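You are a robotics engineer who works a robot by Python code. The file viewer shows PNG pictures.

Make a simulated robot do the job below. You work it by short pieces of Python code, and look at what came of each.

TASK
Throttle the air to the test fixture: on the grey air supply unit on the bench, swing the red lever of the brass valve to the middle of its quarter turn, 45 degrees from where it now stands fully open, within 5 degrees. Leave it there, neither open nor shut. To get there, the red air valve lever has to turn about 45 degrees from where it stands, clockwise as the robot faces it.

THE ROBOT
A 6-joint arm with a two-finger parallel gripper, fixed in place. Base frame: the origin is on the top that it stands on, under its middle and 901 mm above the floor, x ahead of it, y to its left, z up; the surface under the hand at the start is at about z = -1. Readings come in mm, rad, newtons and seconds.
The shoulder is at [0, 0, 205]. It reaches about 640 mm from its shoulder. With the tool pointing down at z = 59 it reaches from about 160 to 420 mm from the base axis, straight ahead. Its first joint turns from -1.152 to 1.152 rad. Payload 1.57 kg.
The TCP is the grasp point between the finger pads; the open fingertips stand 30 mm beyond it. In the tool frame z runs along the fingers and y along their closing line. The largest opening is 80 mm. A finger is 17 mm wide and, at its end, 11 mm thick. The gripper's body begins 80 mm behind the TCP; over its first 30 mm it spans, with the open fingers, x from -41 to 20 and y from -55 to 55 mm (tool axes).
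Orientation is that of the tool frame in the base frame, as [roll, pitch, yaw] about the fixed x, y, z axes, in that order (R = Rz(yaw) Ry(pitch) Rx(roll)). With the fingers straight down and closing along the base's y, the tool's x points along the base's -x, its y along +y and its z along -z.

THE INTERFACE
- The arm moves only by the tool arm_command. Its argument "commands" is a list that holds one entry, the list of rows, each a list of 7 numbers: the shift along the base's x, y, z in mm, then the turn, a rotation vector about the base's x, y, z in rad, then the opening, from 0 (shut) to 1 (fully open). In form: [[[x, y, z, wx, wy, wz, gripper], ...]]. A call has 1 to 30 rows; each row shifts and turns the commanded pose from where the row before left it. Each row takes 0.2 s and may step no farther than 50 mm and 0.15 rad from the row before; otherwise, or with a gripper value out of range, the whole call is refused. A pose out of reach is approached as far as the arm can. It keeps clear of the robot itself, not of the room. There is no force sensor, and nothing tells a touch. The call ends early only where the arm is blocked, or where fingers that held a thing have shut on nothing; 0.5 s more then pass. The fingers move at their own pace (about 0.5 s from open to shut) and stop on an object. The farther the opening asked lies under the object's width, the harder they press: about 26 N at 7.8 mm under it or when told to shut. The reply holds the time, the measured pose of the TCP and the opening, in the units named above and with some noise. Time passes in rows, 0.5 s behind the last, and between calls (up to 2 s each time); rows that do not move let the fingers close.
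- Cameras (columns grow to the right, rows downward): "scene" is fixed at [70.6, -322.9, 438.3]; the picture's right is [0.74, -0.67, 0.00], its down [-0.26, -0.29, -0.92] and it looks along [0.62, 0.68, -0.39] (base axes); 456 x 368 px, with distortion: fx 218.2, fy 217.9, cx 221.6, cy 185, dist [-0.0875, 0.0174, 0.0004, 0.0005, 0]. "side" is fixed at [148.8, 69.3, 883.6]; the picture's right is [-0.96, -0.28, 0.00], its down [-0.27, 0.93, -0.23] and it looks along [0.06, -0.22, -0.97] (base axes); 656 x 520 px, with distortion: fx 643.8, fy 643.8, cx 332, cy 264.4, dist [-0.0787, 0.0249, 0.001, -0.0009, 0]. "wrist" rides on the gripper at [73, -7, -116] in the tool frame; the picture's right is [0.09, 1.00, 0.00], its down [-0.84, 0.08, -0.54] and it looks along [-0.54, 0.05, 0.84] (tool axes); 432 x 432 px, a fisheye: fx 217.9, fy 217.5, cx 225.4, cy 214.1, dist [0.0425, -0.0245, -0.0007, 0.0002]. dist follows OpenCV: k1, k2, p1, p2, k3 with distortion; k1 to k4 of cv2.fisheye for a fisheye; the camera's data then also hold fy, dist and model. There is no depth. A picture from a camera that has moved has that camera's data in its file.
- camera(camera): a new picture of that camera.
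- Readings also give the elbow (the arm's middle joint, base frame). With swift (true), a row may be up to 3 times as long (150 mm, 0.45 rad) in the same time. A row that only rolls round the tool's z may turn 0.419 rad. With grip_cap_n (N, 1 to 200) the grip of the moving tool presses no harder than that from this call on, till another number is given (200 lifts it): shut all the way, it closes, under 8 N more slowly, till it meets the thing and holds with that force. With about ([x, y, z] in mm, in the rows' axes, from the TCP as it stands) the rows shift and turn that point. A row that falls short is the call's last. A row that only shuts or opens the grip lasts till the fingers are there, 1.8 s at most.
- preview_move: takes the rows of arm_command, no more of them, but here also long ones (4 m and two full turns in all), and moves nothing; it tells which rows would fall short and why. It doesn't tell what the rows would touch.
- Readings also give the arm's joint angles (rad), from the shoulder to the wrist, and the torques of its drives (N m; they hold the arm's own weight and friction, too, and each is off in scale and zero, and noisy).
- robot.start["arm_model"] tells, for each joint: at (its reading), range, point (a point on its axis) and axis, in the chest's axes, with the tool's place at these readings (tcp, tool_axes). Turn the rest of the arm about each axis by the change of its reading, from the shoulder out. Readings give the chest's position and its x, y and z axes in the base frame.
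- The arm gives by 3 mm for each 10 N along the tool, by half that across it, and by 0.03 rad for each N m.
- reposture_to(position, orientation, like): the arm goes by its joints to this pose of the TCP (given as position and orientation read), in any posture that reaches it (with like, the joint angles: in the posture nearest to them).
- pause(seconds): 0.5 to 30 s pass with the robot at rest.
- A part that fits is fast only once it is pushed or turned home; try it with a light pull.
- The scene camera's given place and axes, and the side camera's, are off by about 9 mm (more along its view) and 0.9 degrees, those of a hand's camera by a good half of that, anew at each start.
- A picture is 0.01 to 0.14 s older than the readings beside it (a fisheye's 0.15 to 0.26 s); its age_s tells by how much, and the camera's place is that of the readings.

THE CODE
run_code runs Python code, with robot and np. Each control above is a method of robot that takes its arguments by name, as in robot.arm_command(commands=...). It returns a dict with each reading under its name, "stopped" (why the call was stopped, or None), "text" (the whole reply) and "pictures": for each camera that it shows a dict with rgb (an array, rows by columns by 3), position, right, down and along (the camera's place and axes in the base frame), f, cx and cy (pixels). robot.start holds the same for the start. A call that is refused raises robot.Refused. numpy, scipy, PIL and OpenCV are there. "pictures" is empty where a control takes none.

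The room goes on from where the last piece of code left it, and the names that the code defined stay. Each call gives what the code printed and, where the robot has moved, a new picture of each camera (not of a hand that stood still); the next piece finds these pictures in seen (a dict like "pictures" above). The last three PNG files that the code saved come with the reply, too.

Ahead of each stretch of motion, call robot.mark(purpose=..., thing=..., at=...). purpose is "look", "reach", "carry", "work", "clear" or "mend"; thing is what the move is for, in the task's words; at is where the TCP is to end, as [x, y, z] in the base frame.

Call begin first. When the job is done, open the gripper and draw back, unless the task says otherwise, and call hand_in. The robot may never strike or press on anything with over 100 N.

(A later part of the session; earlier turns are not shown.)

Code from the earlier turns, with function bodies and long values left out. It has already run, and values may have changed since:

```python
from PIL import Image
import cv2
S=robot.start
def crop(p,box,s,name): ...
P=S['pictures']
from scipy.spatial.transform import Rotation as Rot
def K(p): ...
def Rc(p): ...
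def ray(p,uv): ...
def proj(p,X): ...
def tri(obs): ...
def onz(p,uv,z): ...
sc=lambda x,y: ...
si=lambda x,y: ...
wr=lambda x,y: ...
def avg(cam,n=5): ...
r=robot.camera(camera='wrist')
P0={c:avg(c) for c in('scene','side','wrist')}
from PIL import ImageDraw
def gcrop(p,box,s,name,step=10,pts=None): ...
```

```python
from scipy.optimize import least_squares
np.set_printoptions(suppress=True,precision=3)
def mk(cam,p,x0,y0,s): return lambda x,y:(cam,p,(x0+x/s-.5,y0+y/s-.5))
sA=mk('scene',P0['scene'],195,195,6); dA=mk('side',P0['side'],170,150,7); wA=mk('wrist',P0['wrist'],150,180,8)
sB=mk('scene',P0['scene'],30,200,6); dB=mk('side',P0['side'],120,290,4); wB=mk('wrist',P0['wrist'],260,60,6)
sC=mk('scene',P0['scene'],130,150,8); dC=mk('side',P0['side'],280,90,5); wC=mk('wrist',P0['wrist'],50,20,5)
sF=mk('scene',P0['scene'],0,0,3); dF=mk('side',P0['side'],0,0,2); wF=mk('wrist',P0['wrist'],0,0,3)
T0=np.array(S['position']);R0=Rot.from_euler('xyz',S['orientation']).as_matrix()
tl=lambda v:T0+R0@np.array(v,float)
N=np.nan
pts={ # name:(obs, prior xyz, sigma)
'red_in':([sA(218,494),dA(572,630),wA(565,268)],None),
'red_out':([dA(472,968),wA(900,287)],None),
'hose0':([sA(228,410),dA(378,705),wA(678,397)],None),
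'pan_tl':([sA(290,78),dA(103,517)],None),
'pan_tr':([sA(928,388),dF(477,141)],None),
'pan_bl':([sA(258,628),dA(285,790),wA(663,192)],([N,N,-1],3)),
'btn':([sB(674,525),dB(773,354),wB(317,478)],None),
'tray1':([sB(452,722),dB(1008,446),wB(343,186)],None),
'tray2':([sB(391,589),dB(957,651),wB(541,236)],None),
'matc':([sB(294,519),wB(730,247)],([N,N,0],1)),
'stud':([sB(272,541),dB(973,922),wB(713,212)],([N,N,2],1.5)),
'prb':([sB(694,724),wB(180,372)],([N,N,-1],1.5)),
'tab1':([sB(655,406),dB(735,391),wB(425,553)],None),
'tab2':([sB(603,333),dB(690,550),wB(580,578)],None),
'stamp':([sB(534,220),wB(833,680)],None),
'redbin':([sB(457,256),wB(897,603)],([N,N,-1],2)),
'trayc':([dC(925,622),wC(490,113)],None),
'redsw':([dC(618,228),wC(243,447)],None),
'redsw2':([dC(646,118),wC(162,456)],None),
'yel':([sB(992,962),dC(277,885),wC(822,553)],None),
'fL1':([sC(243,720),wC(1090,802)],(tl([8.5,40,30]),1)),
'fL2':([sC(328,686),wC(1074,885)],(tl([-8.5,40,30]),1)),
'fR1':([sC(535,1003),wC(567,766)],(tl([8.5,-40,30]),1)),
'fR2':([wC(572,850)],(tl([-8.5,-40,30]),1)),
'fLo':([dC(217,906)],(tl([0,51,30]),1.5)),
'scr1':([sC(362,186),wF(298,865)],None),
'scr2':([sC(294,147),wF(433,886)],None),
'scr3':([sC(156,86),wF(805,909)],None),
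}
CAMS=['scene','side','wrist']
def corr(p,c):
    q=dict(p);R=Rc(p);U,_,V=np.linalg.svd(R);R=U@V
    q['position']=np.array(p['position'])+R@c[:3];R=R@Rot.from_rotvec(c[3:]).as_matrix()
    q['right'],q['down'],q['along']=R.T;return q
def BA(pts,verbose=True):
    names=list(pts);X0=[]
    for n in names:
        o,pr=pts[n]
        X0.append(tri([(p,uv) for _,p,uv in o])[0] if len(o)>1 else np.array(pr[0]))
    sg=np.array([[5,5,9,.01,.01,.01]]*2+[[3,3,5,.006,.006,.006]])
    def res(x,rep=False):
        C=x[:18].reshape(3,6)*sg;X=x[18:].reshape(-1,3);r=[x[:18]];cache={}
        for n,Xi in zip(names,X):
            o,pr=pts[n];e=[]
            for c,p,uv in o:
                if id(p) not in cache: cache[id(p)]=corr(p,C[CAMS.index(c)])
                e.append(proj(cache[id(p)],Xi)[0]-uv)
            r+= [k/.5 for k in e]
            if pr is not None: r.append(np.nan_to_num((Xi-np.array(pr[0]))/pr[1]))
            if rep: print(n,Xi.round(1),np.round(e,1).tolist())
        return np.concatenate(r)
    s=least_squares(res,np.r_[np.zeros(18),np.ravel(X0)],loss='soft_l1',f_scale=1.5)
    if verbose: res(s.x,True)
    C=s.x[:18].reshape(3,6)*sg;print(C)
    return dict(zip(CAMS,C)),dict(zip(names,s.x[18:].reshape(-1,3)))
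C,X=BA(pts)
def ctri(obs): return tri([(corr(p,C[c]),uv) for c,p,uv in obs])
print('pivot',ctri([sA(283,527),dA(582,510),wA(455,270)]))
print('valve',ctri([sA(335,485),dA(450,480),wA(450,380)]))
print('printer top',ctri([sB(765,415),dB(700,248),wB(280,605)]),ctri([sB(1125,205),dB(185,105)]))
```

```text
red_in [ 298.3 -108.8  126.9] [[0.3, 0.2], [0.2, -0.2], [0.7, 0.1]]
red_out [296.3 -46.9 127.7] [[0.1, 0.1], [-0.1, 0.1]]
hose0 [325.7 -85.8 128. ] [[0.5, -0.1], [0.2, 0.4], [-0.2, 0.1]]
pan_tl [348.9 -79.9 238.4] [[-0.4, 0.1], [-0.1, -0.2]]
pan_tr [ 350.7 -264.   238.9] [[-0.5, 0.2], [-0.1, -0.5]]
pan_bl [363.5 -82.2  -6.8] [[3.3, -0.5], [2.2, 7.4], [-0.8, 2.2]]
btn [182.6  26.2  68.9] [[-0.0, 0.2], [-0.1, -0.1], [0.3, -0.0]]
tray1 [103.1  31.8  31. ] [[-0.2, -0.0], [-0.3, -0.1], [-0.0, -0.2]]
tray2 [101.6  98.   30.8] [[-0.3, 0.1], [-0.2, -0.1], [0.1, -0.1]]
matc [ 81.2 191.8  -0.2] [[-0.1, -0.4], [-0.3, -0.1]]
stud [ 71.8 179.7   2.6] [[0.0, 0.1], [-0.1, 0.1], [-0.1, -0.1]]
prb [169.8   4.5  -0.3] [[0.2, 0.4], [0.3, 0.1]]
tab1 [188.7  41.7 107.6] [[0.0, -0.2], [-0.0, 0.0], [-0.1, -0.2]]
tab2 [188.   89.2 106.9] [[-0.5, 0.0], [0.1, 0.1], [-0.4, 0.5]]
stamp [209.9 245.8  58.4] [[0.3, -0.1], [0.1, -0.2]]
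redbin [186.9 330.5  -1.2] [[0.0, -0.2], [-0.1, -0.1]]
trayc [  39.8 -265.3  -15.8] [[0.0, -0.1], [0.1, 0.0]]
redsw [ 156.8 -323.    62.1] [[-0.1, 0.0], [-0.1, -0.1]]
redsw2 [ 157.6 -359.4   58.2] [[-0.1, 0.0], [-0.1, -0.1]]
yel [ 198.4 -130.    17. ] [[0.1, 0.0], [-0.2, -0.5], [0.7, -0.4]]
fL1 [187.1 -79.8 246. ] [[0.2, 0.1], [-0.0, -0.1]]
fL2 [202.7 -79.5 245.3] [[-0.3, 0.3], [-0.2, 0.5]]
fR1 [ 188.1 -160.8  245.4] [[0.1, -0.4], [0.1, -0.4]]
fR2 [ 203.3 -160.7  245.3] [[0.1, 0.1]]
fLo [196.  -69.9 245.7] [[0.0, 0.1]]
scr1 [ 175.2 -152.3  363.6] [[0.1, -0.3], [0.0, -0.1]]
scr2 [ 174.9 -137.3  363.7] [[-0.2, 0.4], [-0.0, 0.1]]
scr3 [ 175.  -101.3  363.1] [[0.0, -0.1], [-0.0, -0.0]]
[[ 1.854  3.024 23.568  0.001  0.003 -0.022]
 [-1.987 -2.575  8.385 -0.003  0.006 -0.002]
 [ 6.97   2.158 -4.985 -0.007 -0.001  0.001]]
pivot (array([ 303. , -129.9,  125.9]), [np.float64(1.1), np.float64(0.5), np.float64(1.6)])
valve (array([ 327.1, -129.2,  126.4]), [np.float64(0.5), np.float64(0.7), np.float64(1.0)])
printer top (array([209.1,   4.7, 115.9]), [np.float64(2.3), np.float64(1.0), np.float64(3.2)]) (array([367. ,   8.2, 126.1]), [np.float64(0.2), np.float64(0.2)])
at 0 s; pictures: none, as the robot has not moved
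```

```python
pts['pan_bl']=([sA(258,628),wA(663,192)],([N,N,-1],3))
pts['trayc']=(pts['trayc'][0],([N,N,8],6))
C,X=BA(pts)
print('pivot',ctri([sA(283,527),dA(582,510),wA(455,270)]))
print('valve',ctri([sA(335,485),dA(450,480),wA(450,380)]))
print('printer top',ctri([sB(765,415),dB(700,248),wB(280,605)]),ctri([sB(1125,205),dB(185,105)]))
print(R0.T@(P0['wrist']['position']-T0), R0.T@(corr(P0['wrist'],C['wrist'])['position']-T0))
```

```text
red_in [ 298.6 -109.   125.3] [[0.3, 0.2], [0.3, -0.1], [0.6, 0.3]]
red_out [296.7 -46.6 125.8] [[0.1, 0.2], [-0.2, 0.2]]
hose0 [326.3 -85.8 126.1] [[0.5, -0.1], [0.3, 0.6], [-0.3, 0.3]]
pan_tl [349.6 -80.  237.4] [[-0.5, 0.2], [-0.2, -0.2]]
pan_tr [ 351.2 -265.6  238.2] [[-0.2, 0.1], [-0.0, -0.2]]
pan_bl [352.3 -81.7  -1.4] [[0.1, -0.2], [-0.0, -0.2]]
btn [182.1  27.2  67.9] [[0.0, 0.2], [-0.0, -0.1], [0.3, 0.0]]
tray1 [102.1  32.8  30.5] [[-0.1, -0.1], [-0.1, 0.0], [-0.1, -0.1]]
tray2 [100.7  99.4  30.3] [[-0.2, 0.1], [-0.1, -0.1], [0.1, 0.0]]
matc [ 80.  193.4  -0.2] [[-0.2, -0.4], [-0.3, -0.1]]
stud [ 70.8 181.4   2.5] [[0.1, 0.1], [0.0, 0.1], [-0.1, -0.0]]
prb [168.5   4.9  -0.5] [[0.1, 0.3], [0.2, 0.1]]
tab1 [188.3  42.8 106.7] [[-0.0, -0.1], [-0.1, -0.0], [-0.0, -0.2]]
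tab2 [187.6  90.6 106. ] [[-0.6, 0.1], [0.0, 0.0], [-0.3, 0.5]]
stamp [209.5 246.8  58.3] [[0.3, -0.1], [0.1, -0.2]]
redbin [186.2 331.9  -1.2] [[0.0, -0.2], [-0.1, -0.1]]
trayc [  41.9 -257.3    6.8] [[-0.1, -0.0], [-0.0, -0.2]]
redsw [ 156.4 -329.3   51.4] [[-0.1, 0.0], [-0.1, -0.1]]
redsw2 [ 157.1 -365.8   48.6] [[-0.0, 0.0], [-0.0, -0.0]]
yel [ 197.8 -130.    15.3] [[0.3, 0.0], [0.1, -0.2], [0.6, -0.1]]
fL1 [187.3 -79.8 246. ] [[0.2, 0.0], [-0.0, -0.2]]
fL2 [203.  -79.5 245.2] [[-0.3, 0.2], [-0.2, 0.4]]
fR1 [ 188.2 -161.   245.2] [[0.1, -0.5], [0.0, -0.5]]
fR2 [ 203.3 -160.7  245.3] [[0.1, 0.1]]
fLo [195.2 -69.6 245.6] [[-0.0, 0.0]]
scr1 [ 176.  -152.4  363.9] [[0.1, -0.2], [0.0, -0.1]]
scr2 [ 175.7 -137.5  364. ] [[-0.2, 0.4], [-0.0, 0.1]]
scr3 [ 175.7 -101.6  363.6] [[0.0, -0.1], [-0.0, -0.0]]
[[ 2.851  2.376 22.463 -0.001  0.003 -0.017]
 [ 1.06  -0.668  3.304 -0.001  0.003 -0.001]
 [ 6.697  3.443 -4.972 -0.001  0.     0.003]]
pivot (array([ 303.2, -130.1,  124.3]), [np.float64(1.1), np.float64(0.8), np.float64(1.8)])
valve (array([ 327.6, -129.4,  124.6]), [np.float64(0.6), np.float64(0.6), np.float64(1.1)])
printer top (array([208.8,   5.5, 115. ]), [np.float64(2.4), np.float64(0.9), np.float64(3.3)]) (array([368.1,   9. , 124.2]), [np.float64(0.3), np.float64(0.3)])
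[  72.127   -5.215 -118.031] [  72.554    1.468 -124.079]
at 0 s; pictures: none, as the robot has not moved
```

```python
Rx=lambda a:Rot.from_rotvec([np.radians(a),0,0]).as_matrix()
Rv=np.array([[0,-1,0],[-1,0,0],[0,0,-1.]]).T
print(np.linalg.det(Rv))
Rg=Rx(-45)@Rv; print(Rg)
piv=np.array([298,-130,125.]); G=piv+[0,69,0]
Tg=G-16*Rg[:,2]; Tpre=Tg-48*Rg[:,2]; print(Tg,Tpre)
def ease(n):
    t=np.linspace(0,1,n+1); return .5-.5*np.cos(np.pi*t)
def rows_to(Ta,Ra,Tb,Rb,n,ga,gb):
    s=ease(n);w=Rot.from_matrix(Rb@Ra.T).as_rotvec()
    return [[*map(float,(Tb-Ta)*d),*map(float,w*d),float(gb)] for d,si_ in zip(np.diff(s),s[1:])]
r1=rows_to(T0,R0,Tpre,Rg,20,1,.275)
print(max(np.linalg.norm(r[3:6]) for r in r1))
def arc(T,piv,a,n,g):
    s=ease(n)*a;Ts=[piv+Rx(k)@(T-piv) for k in s]
    return [[*map(float,Ts[i+1]-Ts[i]),float(np.radians(s[i+1]-s[i])),0,0,g] for i in range(n)]
print(robot.preview_move(commands=[r1+rows_to(Tpre,Rg,Tg,Rg,2,.275,.275)+arc(Tg,piv,45,7,0)+[[0,0,80,0,0,0,.3]]])['text'])
```

```text
1.0
[[ 0.    -1.     0.   ]
 [-0.707  0.    -0.707]
 [ 0.707  0.    -0.707]]
[298.    -49.686 136.314] [298.    -15.745 170.255]
0.13424046931162065
every row is in reach
at 0 s; pictures: scene, wrist, side
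```

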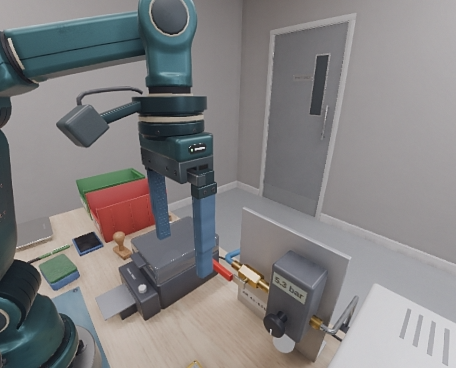

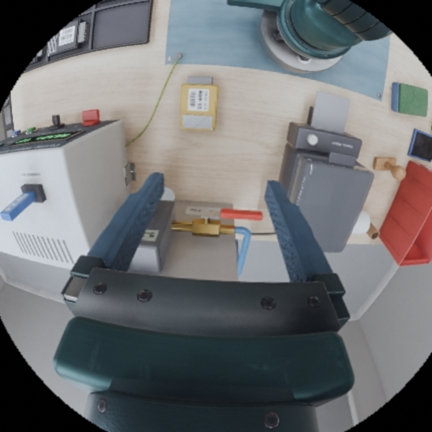

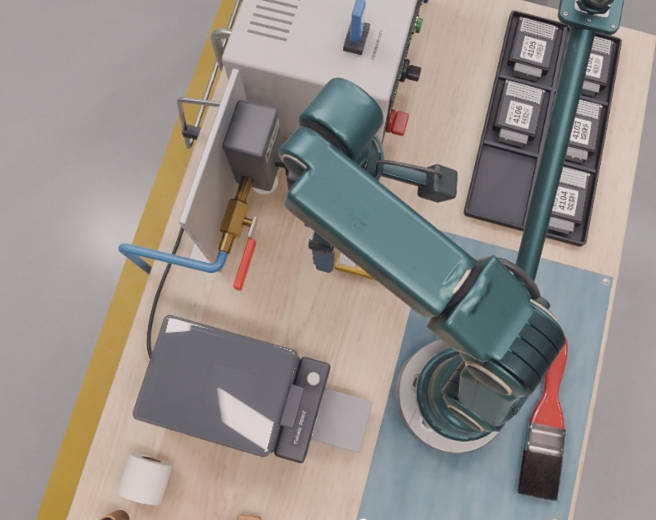

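```python
robot.mark(purpose='reach',thing='red air valve lever',at=[float(v) for v in Tg])
r=robot.arm_command(commands=[r1]); print(r['text']); rd1=r
P1={c:avg(c) for c in CAMS}
Q1={c:corr(P1[c],C[c]) for c in CAMS}
L=np.array([X['red_in'],X['red_out'],X['hose0'],[303,-130,125]])
for c in CAMS: print(c,proj(Q1[c],L))
gcrop(P1['wrist'],(130,60,300,260),6,'a.png',pts=proj(Q1['wrist'],L))
gcrop(P1['scene'],(170,200,290,310),9,'b.png',pts=proj(Q1['scene'],L))
gcrop(P1['side'],(160,180,300,350),7,'c.png',pts=proj(Q1['side'],L))
```

```text
clock: 4.3
position: [297.8, -16.7, 171.0]
orientation: [-3.139, -0.788, -1.576]
finger_gap: 22.2
joint angles: [-0.525, 0.543, 0.0, 1.607, -0.663, 1.482, -0.81]
joint torques: [-0.56, -4.32, -0.05, -2.25, -0.84, 0.55, -0.04]
elbow: [118.3, 66.0, 387.5]
joints allow a turn about the tool's z of: [3.665, -2.094]
chest position: [0.2, -0.9, 204.9]
chest axes: [[1.0, 0.0, 0.0], [0.0, 1.0, 0.0], [0.0, 0.0, 1.0]]
scene [[231.145 277.021]
 [208.435 259.264]
 [233.013 262.745]
 [241.368 282.708]]
side [[251.484 239.415]
 [237.014 287.961]
 [223.83  250.826]
 [253.319 222.648]]
wrist [[221.191 128.899]
 [218.594 186.75 ]
 [190.699 146.38 ]
 [218.322 112.618]]
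at 4 s; pictures: scene, wrist, side, a.png, b.png, c.png
```

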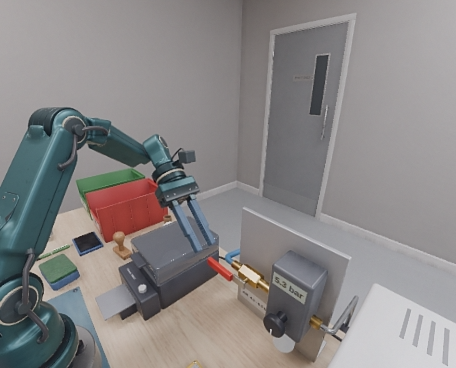

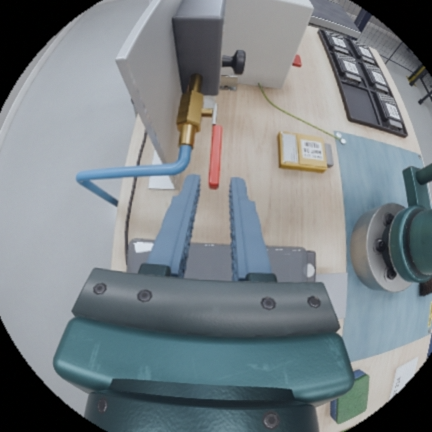

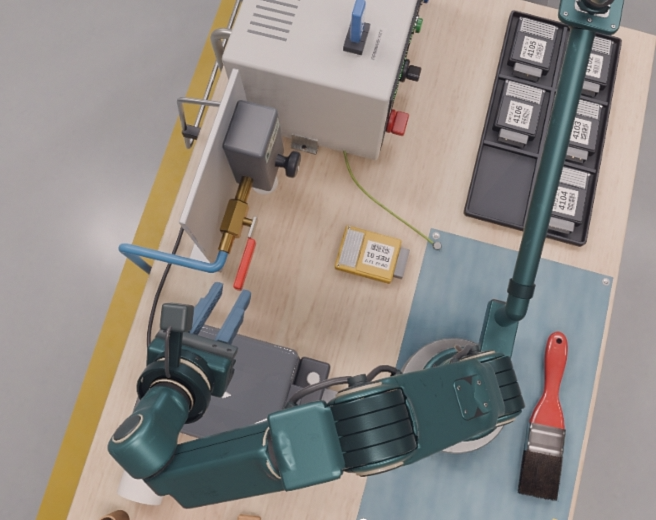

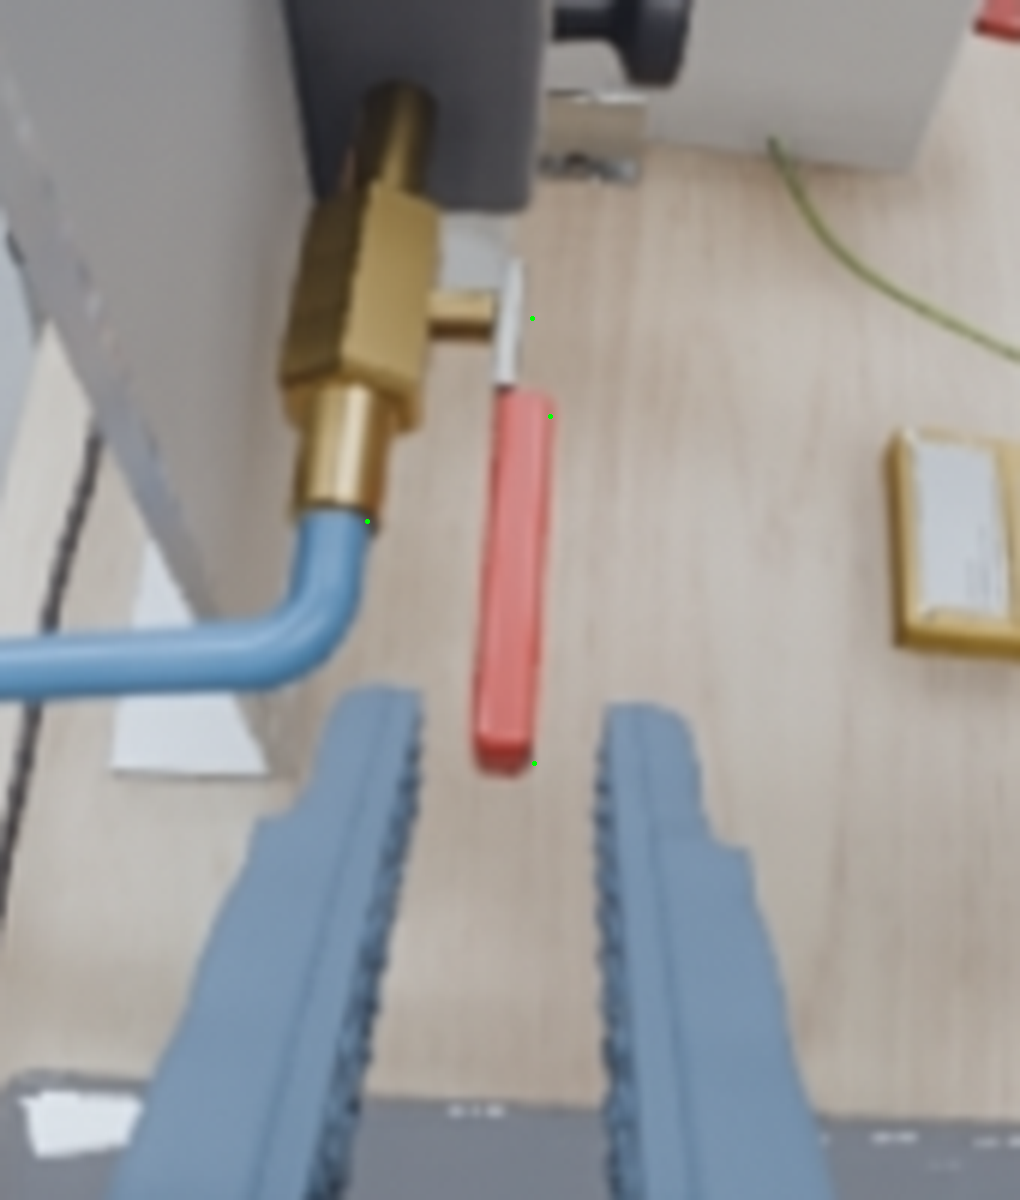

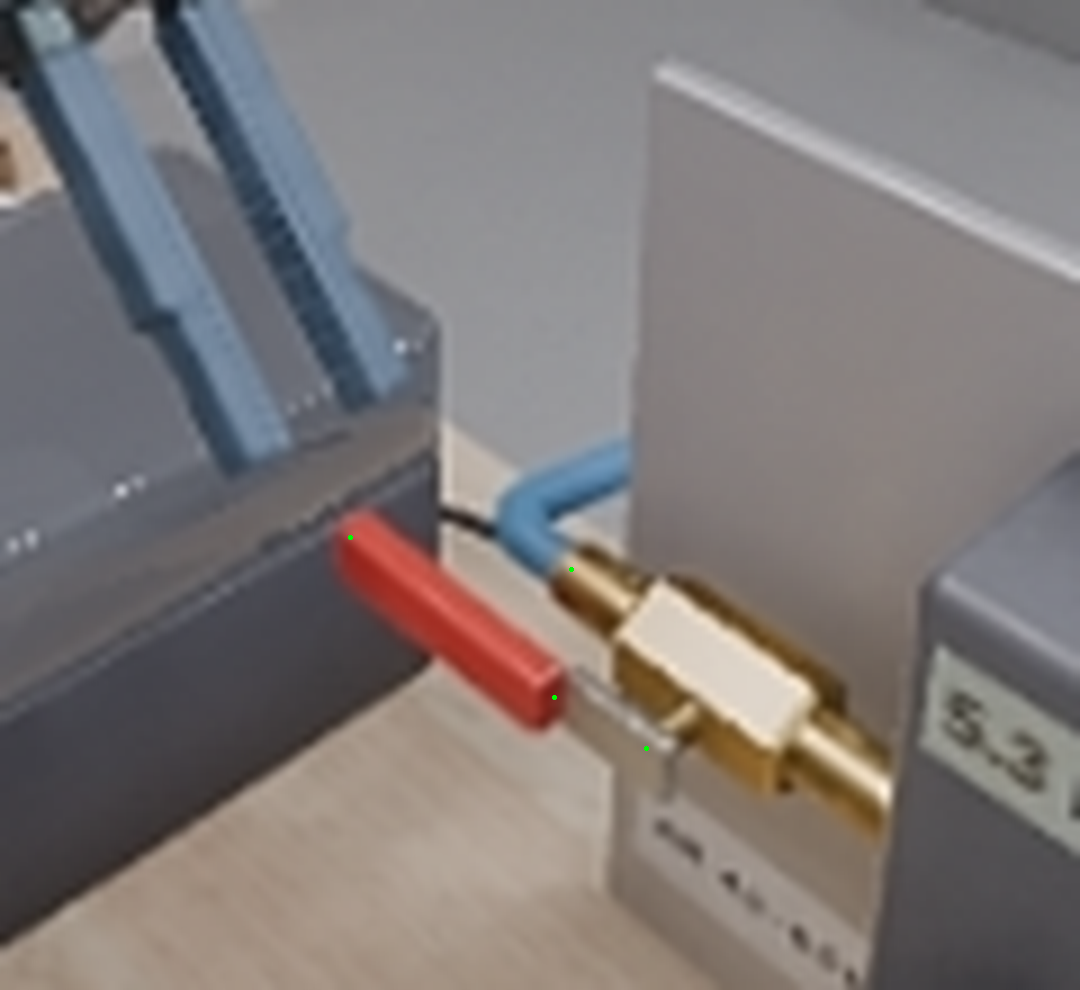

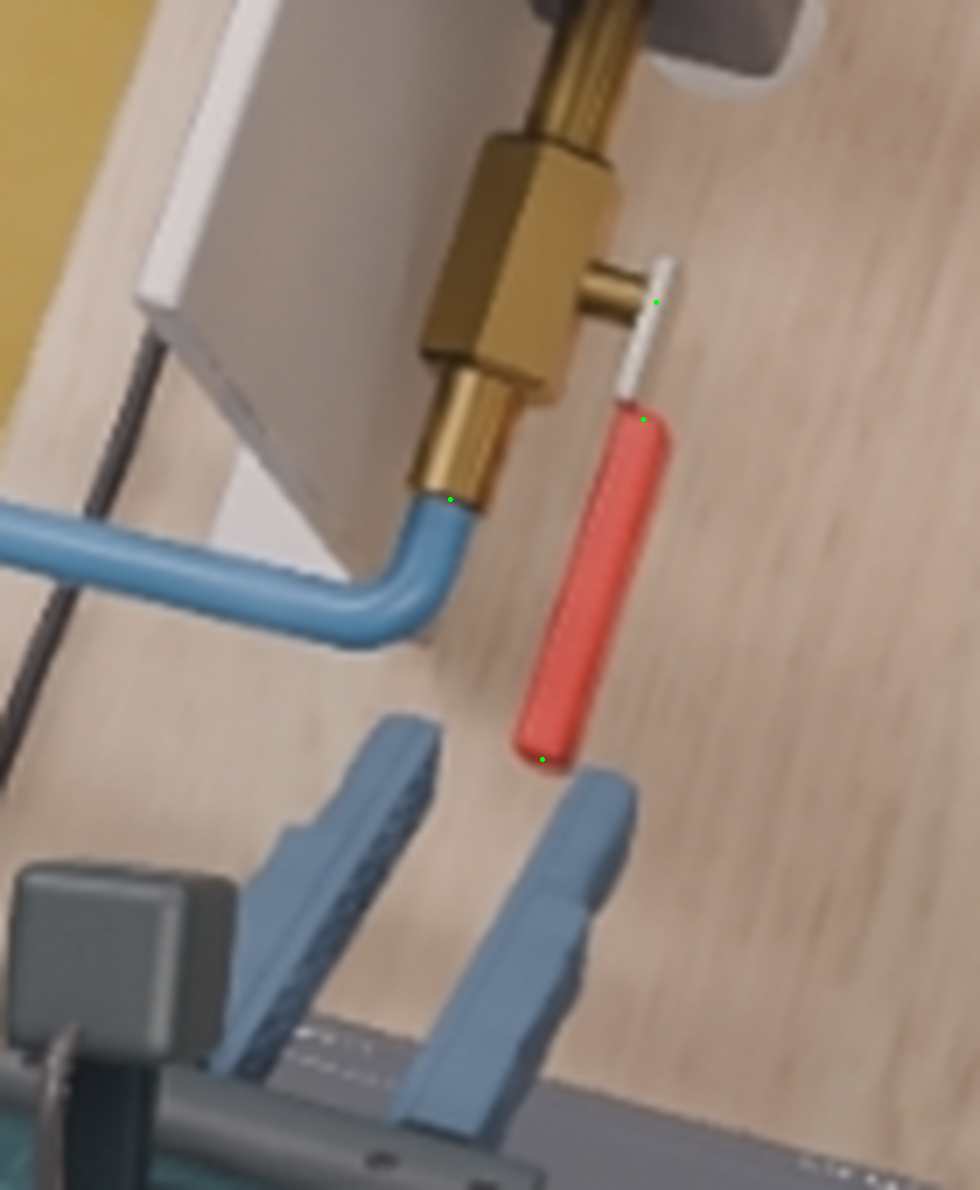

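```python
T1=np.array(rd1['position']);R1=Rot.from_euler('xyz',rd1['orientation']).as_matrix()
print(R1.T@(P1['wrist']['position']-T1),R0.T@(P0['wrist']['position']-T0))
print(R1.T@Rc(P1['wrist']));print(R0.T@Rc(P0['wrist']))
print([robot.camera(camera='wrist')['pictures']['wrist']['position'] for _ in range(3)], rd1['pictures'].get('wrist',{}).get('position'))
gcrop(P1['wrist'],(250,20,432,200),6,'a.png')
gcrop(P1['side'],(260,90,480,300),5,'b.png')
gcrop(P1['wrist'],(60,30,340,330),4,'c.png')
```

```text
[  73.748   -7.142 -117.266] [  72.127   -5.215 -118.031]
[[ 0.092 -0.836 -0.54 ]
 [ 0.996  0.078  0.048]
 [ 0.002 -0.543  0.84 ]]
[[ 0.092 -0.836 -0.541]
 [ 0.996  0.077  0.051]
 [-0.001 -0.543  0.84 ]]
[array([304.8,  14.4, 306. ]), array([304.8,  14.4, 306. ]), array([304.8,  14.4, 306. ])] None
at 4 s; pictures: a.png, b.png, c.png
```

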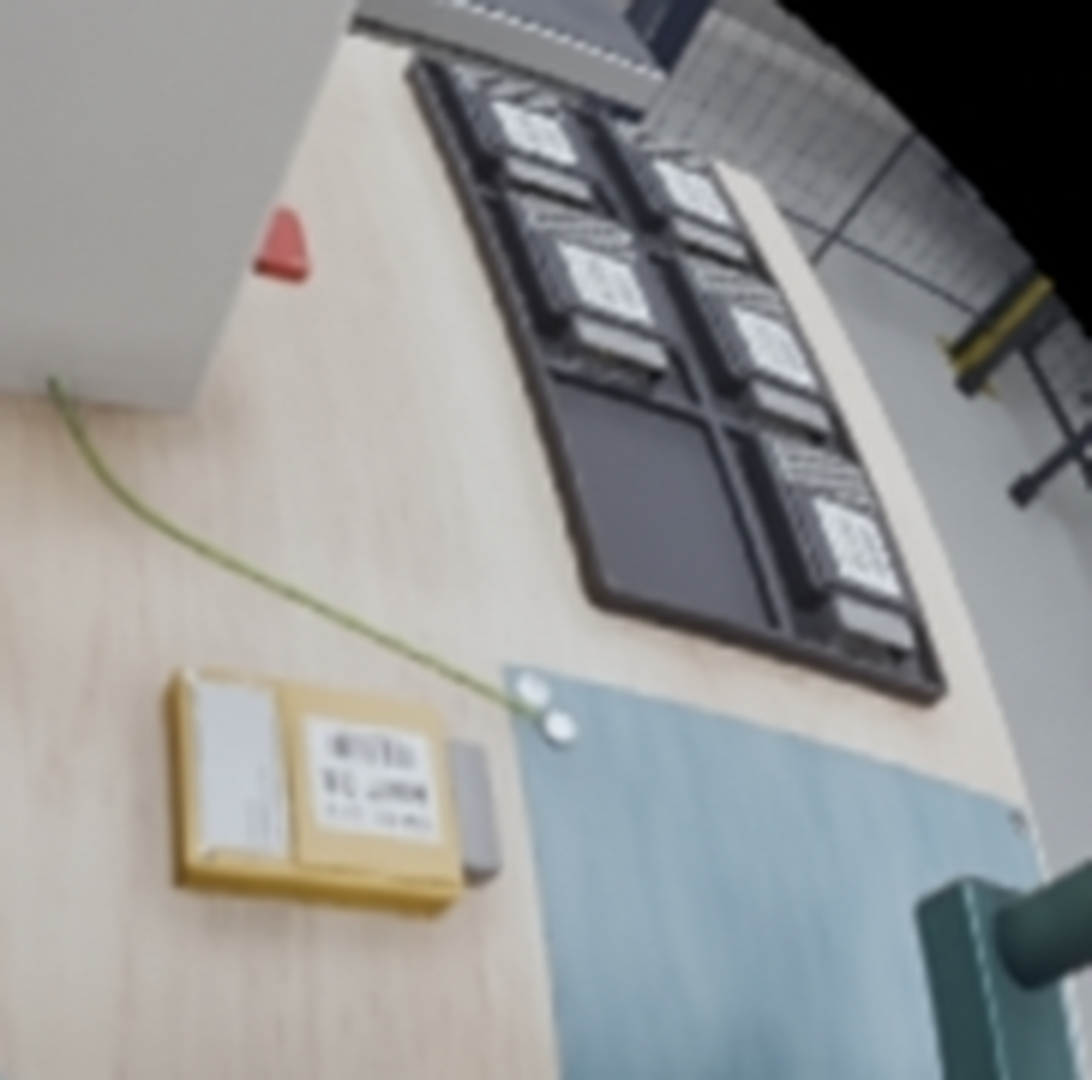

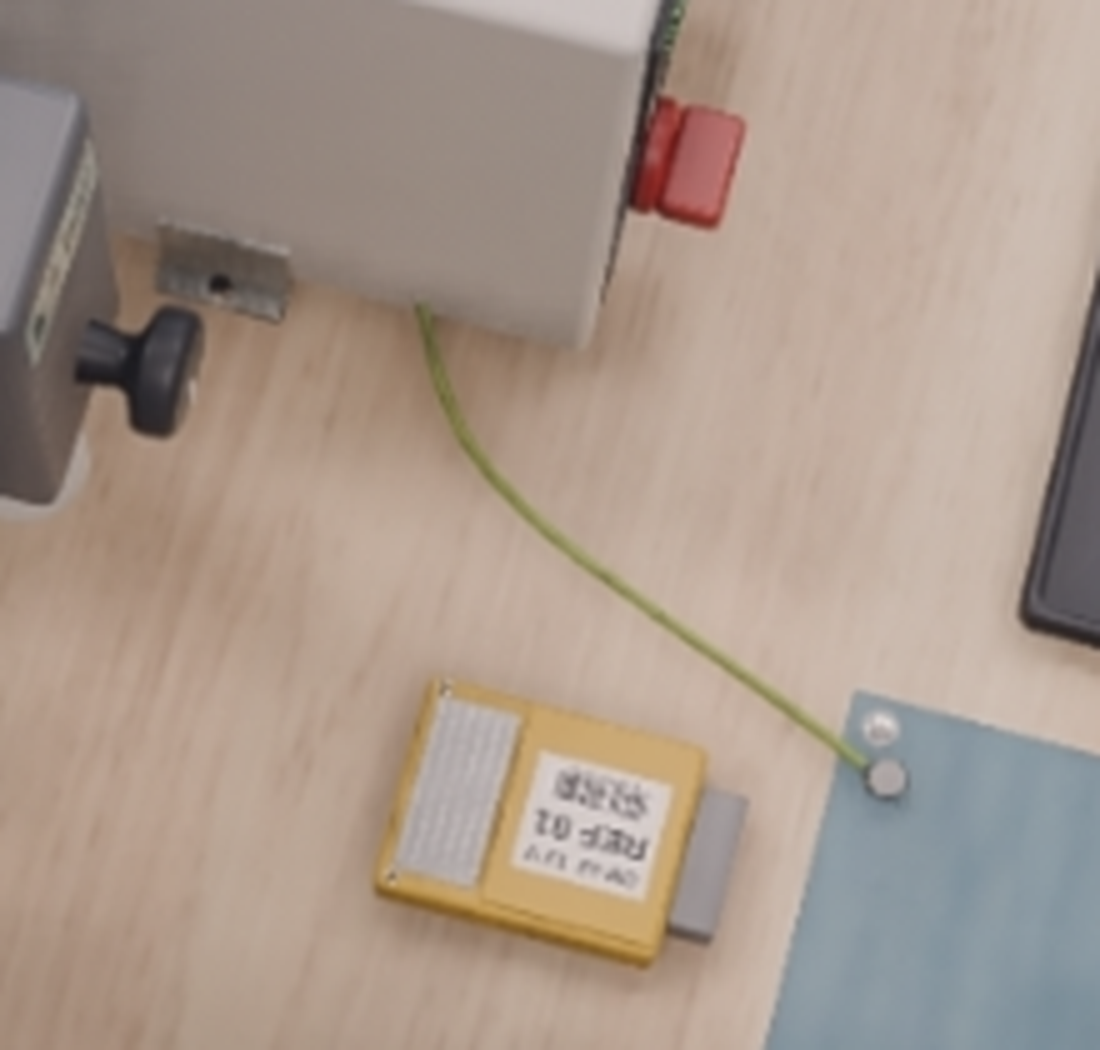

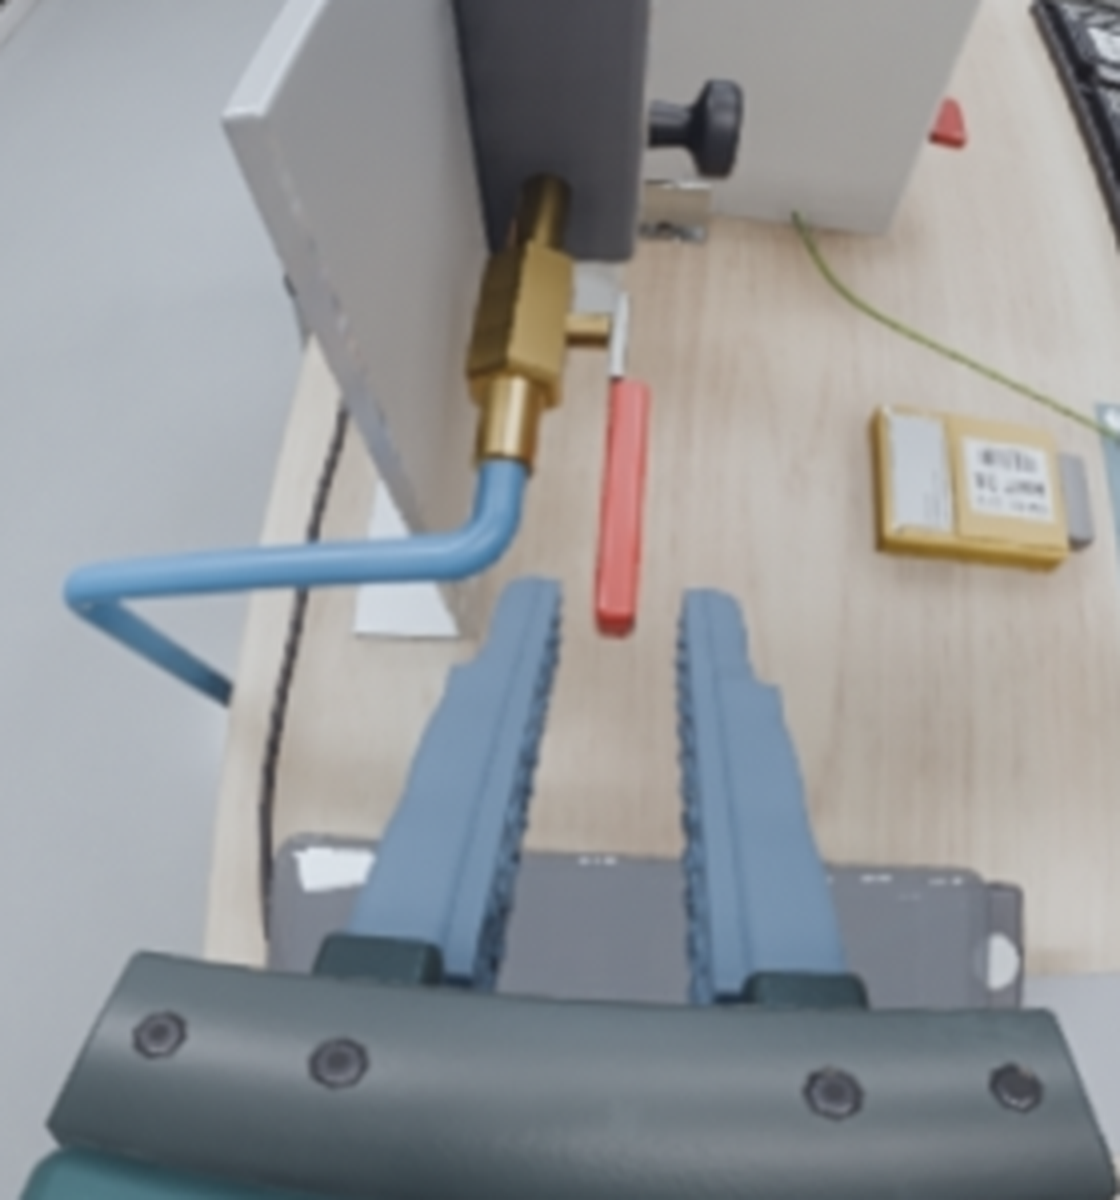

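```python
wD=mk('wrist',P1['wrist'],130,60,6); sD=mk('scene',P1['scene'],170,200,9); dD=mk('side',P1['side'],160,180,7)
wE=mk('wrist',P1['wrist'],250,20,6); dE=mk('side',P1['side'],260,90,5); wG=mk('wrist',P1['wrist'],60,30,4)
W={k:(list(v[0]),v[1]) for k,v in pts.items() if not k.startswith(('f','scr'))}
W['red_in']=([sA(218,494),wA(565,268)],None)
W['red_in_top']=([sD(553,672),dD(640,408),wD(525,391)],None)
W['red_out']=([dD(543,762),wA(900,287),wD(502,758),sD(350,545)],None)
W['hose0']=([sA(228,410),wA(678,397),dD(450,503),wD(337,517)],None)
W['pan_tl'][0].append(wG(265,118))
W['pan_bl'][0].extend([dD(425,640),wD(268,774)])
W['btn'][0].append(wG(995,960))
W['bar_end_top']=([sD(672,748),dD(667,257),wD(512,259)],None)
W['stem']=([dD(612,293),wD(462,314),sD(680,723),wA(455,325)],None)
W['mat2']=([wC(575,222),wE(500,663),dE(856,689)],([N,N,0],1))
W['stud2']=([wC(601,192),wE(532,689),dE(880,727)],([N,N,2],1.5))
W['stud3']=([wC(646,179),wE(559,726),dE(886,778)],None)
W['lab1']=([wC(694,344),wE(431,732),dE(672,781)],None)
W['lab2']=([wC(796,347),wE(441,841),dE(644,900)],None)
W['lab3']=([wC(790,455),wE(316,829),dE(511,866)],None)
W['lab4']=([wC(689,452),wE(305,717),dE(541,750)],None)
W['fixc']=([wC(360,499),wE(187,412),dE(585,349)],([N,N,0],3))
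W['trayc'][0].append(wE(600,592))
W['redsw'][0].append(wE(308,272))
# points on the hand: (obs with pose index, prior in tool frame)
H={k:([(o,0) for o in v[0]],None if v[1] is None else (R0.T@(v[1][0]-T0),.7)) for k,v in pts.items() if k.startswith(('f','scr'))}
H['scr1']=(H['scr1'][0]+[(wG(160,1034),1)],([20,-32.5,N],.7))
H['scr2']=(H['scr2'][0]+[(wG(339,1062),1)],([20,-18,N],.7))
H['scr3']=(H['scr3'][0]+[(wG(833,1092),1)],([20,18,N],.7))
H['gL']=([(wD(607,704),1),(sD(292,443),1),(dD(583,765),1)],([8.5,11.1,30],.7))
H['gR']=([(wD(422,690),1),(sD(380,398),1),(dD(441,722),1)],([8.5,-11.1,30],.7))
H['gR2']=([(sD(349,411),1)],([-8.5,-11.1,30],.7))
poses=[(T0,R0),(T1,R1)]; widx={id(P0['wrist']):0,id(P1['wrist']):1}
Mr=Rot.from_matrix(R0.T@Rc(P0['wrist'])).as_matrix(); Mt=np.array([73,-7,-116.])
def wcam(T,R,c):
    q=dict(P0['wrist']);q['position']=T+R@Mt;q['right'],q['down'],q['along']=(R@Mr).T;return corr(q,c)
def BA2():
    wn=list(W);hn=list(H);npz=len(poses)
    X0=[ctri(W[n][0])[0] for n in wn]+[np.nan_to_num(np.array(H[n][1][0],float),nan=-88) for n in hn]
    sg=np.array([[5,5,12,.01,.01,.01]]*2+[[3,3,6,.006,.006,.006]]+[[1.2]*3+[.004]*3]*npz);k=sg.size
    def unpack(x):
        Cc=x[:k].reshape(-1,6)*sg
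        ps=[(T+c[:3],Rot.from_rotvec(c[3:]).as_matrix()@R) for (T,R),c in zip(poses,Cc[3:])]
        cams={'scene':corr(P0['scene'],Cc[0]),'side':corr(P0['side'],Cc[1])}
        for i,(T,R) in enumerate(ps): cams[i]=wcam(T,R,Cc[2])
        return Cc,ps,cams,x[k:].reshape(-1,3)
    def res(x,rep=False):
        Cc,ps,cams,Xs=unpack(x);r=[x[:k]]
        g=lambda c,p:cams[widx[id(p)]] if c=='wrist' else cams[c]
        for n,Xi in zip(wn+hn,Xs):
            if n in W: o,pr=W[n];e=[proj(g(c,p),Xi)[0]-uv for c,p,uv in o]
            else: o,pr=H[n];e=[proj(g(c,p),ps[i][0]+ps[i][1]@Xi)[0]-uv for (c,p,uv),i in o]
            r+=[a/.4 for a in e]
            if pr is not None: r.append(np.nan_to_num((Xi-np.array(pr[0]))/pr[1]))
            if rep: print(n,Xi.round(1),np.round(e,1).tolist())
        return np.concatenate(r)
    s=least_squares(res,np.r_[np.zeros(k),np.ravel(X0)],loss='soft_l1',f_scale=1.5,max_nfev=40)
    res(s.x,True);Cc,ps,cams,Xs=unpack(s.x);print(Cc)
    return Cc,ps,cams,dict(zip(wn+hn,Xs))
Cc,ps,cams,X2=BA2()
for n in('red_in','red_in_top','red_out','stem','hose0','bar_end_top','pan_tl','pan_tr'): print(n,T1+R1@(ps[1][1].T@(X2[n]-ps[1][0])))
```

```text
red_in [ 297.  -109.8  127. ] [[-0.0, 0.0], [-0.0, 0.0]]
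red_out [298.2 -46.1 122.9] [[-0.2, -0.1], [-0.2, -0.1], [0.3, 0.2], [0.3, -0.2]]
hose0 [327.4 -85.1 124.3] [[0.5, -0.0], [0.1, 0.3], [-0.1, -0.1], [0.4, 0.2]]
pan_tl [351.2 -80.1 234.3] [[-0.3, 1.0], [-0.1, 0.1], [-0.1, -0.2]]
pan_tr [ 352.  -265.9  236.5] [[-0.0, 0.0], [-0.0, -0.0]]
pan_bl [353.4 -81.9  -1.9] [[0.5, -0.3], [-0.4, 0.1], [-0.3, -0.0], [3.5, 0.3]]
btn [182.5  27.6  68.1] [[-0.2, -0.0], [0.3, -0.3], [0.5, 0.0], [-0.4, 0.0]]
tray1 [102.8  33.7  29.6] [[-0.1, -0.0], [-0.1, -0.0], [-0.0, -0.1]]
tray2 [101.5 100.3  29.5] [[-0.2, 0.1], [-0.1, -0.1], [0.1, 0.1]]
matc [ 80.9 194.2  -0.3] [[-0.2, -0.4], [-0.3, -0.0]]
stud [ 71.7 182.4   2.3] [[0.1, 0.0], [0.1, 0.1], [-0.1, 0.1]]
prb [169.    5.2  -0.4] [[0.0, 0.3], [0.2, 0.1]]
tab1 [189.1  43.5 105.7] [[0.0, -0.1], [-0.1, -0.0], [-0.0, -0.1]]
tab2 [188.5  91.3 105.2] [[-0.6, 0.1], [0.1, 0.0], [-0.2, 0.5]]
stamp [210.5 247.5  58.2] [[0.3, -0.1], [0.1, -0.2]]
redbin [187.3 333.2  -1.3] [[-0.0, -0.2], [-0.1, -0.1]]
trayc [  43.3 -255.1   10.6] [[-0.3, -0.2], [-0.2, -0.3], [0.2, 0.7]]
redsw [ 156.8 -326.8   54.5] [[-0.1, 0.1], [-0.6, 0.3], [0.3, 0.6]]
redsw2 [ 157.6 -367.3   44. ] [[-0.1, 0.0], [-0.0, -0.1]]
yel [ 198.4 -129.4   14.1] [[0.4, -0.0], [0.2, -0.1], [0.6, -0.0]]
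red_in_top [ 299.3 -108.3  130.4] [[0.2, 0.2], [-0.0, 0.6], [-0.0, -0.3]]
bar_end_top [ 303.4 -136.6  130.1] [[0.2, -0.2], [0.0, -0.1], [0.1, 0.2]]
stem [ 312.1 -129.2  123.9] [[-0.1, -0.1], [-0.5, -0.6], [-0.6, 0.2], [0.3, -0.8]]
mat2 [  83.7 -225.2    0. ] [[-0.1, -0.2], [-0.1, -0.2], [-0.1, 0.2]]
stud2 [  74.1 -215.8    1.9] [[0.0, 0.3], [-0.0, -0.1], [0.2, 0.1]]
stud3 [  69.7 -200.     6.8] [[-0.2, -0.0], [0.0, -0.0], [-0.1, 0.2]]
lab1 [ 127.7 -177.2   23.9] [[-0.1, -0.0], [-0.2, -0.4], [0.1, 0.4]]
lab2 [ 126.8 -143.9   20.5] [[0.1, -0.2], [-0.0, -0.1], [-0.1, -0.0]]
lab3 [ 164.1 -143.2   18.9] [[0.2, -0.0], [-0.2, -0.4], [0.1, 0.2]]
lab4 [ 164.8 -177.3   20.1] [[0.1, 0.0], [-0.2, -0.3], [0.2, 0.1]]
fixc [ 184.9 -304.5    3.2] [[0.8, 0.2], [0.0, 0.3], [0.3, -0.7]]
fL1 [ 8.2 40.3 29.7] [[0.1, -0.0], [-0.0, -0.2]]
fL2 [-7.5 40.5 30.4] [[-0.3, 0.1], [-0.2, 0.5]]
fR1 [  7.6 -40.7  30.6] [[-0.0, -0.7], [-0.0, -0.4]]
fR2 [ -7.4 -40.4  30.3] [[0.1, 0.2]]
fLo [ 0.  51.1 30. ] [[-0.0, -0.0]]
scr1 [ 19.9 -32.5 -87.7] [[0.1, -0.2], [0.3, 0.0], [-0.3, -0.1]]
scr2 [ 20.1 -17.7 -87.8] [[-0.1, 0.5], [0.2, 0.2], [-0.2, -0.0]]
scr3 [ 20.1  18.2 -87.6] [[0.0, -0.0], [-0.1, 0.0], [0.0, 0.0]]
gL [ 7.8 11.8 29.8] [[0.1, 0.1], [0.2, -0.1], [-0.1, -0.4]]
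gR [  7.9 -11.8  29.8] [[-0.1, -0.1], [0.0, -0.2], [0.7, -0.0]]
gR2 [ -8.3 -11.6  29.8] [[-0.2, 0.3]]
[[ 3.307  3.941 22.891  0.001  0.004 -0.015]
 [ 0.578 -1.151  3.004 -0.002  0.003  0.   ]
 [ 7.849  4.818 -5.695 -0.002  0.003  0.006]
 [ 0.54  -0.154 -0.486 -0.001  0.001  0.   ]
 [-0.72   0.314  0.245  0.001 -0.001 -0.002]]
red_in [ 297.928 -110.202  126.843]
red_in_top [ 300.203 -108.635  130.262]
red_out [298.915 -46.484 122.658]
stem [ 313.031 -129.578  123.803]
hose0 [328.269 -85.434 124.085]
bar_end_top [ 304.348 -136.928  129.978]
pan_tl [352.089 -80.203 234.09 ]
pan_tr [ 353.29  -266.005  236.596]
at 4 s; pictures: none, as the robot has not moved
```

```python
piv=np.array([299.3,-129.5,123.5]); G=piv+[0,70,0]; Tg=G-16*Rg[:,2]
robot.mark(purpose='reach',thing='red air valve lever',at=[float(v) for v in Tg])
r2=rows_to(Tpre,Rg,Tg,Rg,7,.235,.235)+[[0,0,0,0,0,0,.235],[0,0,0,0,0,0,0]]
rd2=robot.arm_command(commands=[r2]); print(Tg,rd2['text'])
P2={c:avg(c) for c in CAMS}
gcrop(P2['wrist'],(130,60,300,260),6,'a.png')
gcrop(P2['scene'],(170,200,290,310),9,'b.png')
gcrop(P2['side'],(160,180,300,350),7,'c.png')
```

```text
[299.3   -48.186 134.814] clock: 6.6
position: [298.0, -46.8, 135.3]
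orientation: [-3.141, -0.788, -1.572]
finger_gap: 9.8
joint angles: [-0.429, 0.564, 0.0, 1.778, -0.735, 1.288, -0.745]
joint torques: [-0.11, -5.36, -0.05, -2.33, -1.39, 0.04, 0.06]
elbow: [128.4, 59.6, 384.3]
joints allow a turn about the tool's z of: [3.665, -2.269]
chest position: [0.2, -0.9, 204.9]
chest axes: [[1.0, 0.0, 0.0], [0.0, 1.0, 0.0], [0.0, 0.0, 1.0]]
at 7 s; pictures: scene, wrist, side, a.png, b.png, c.png
```

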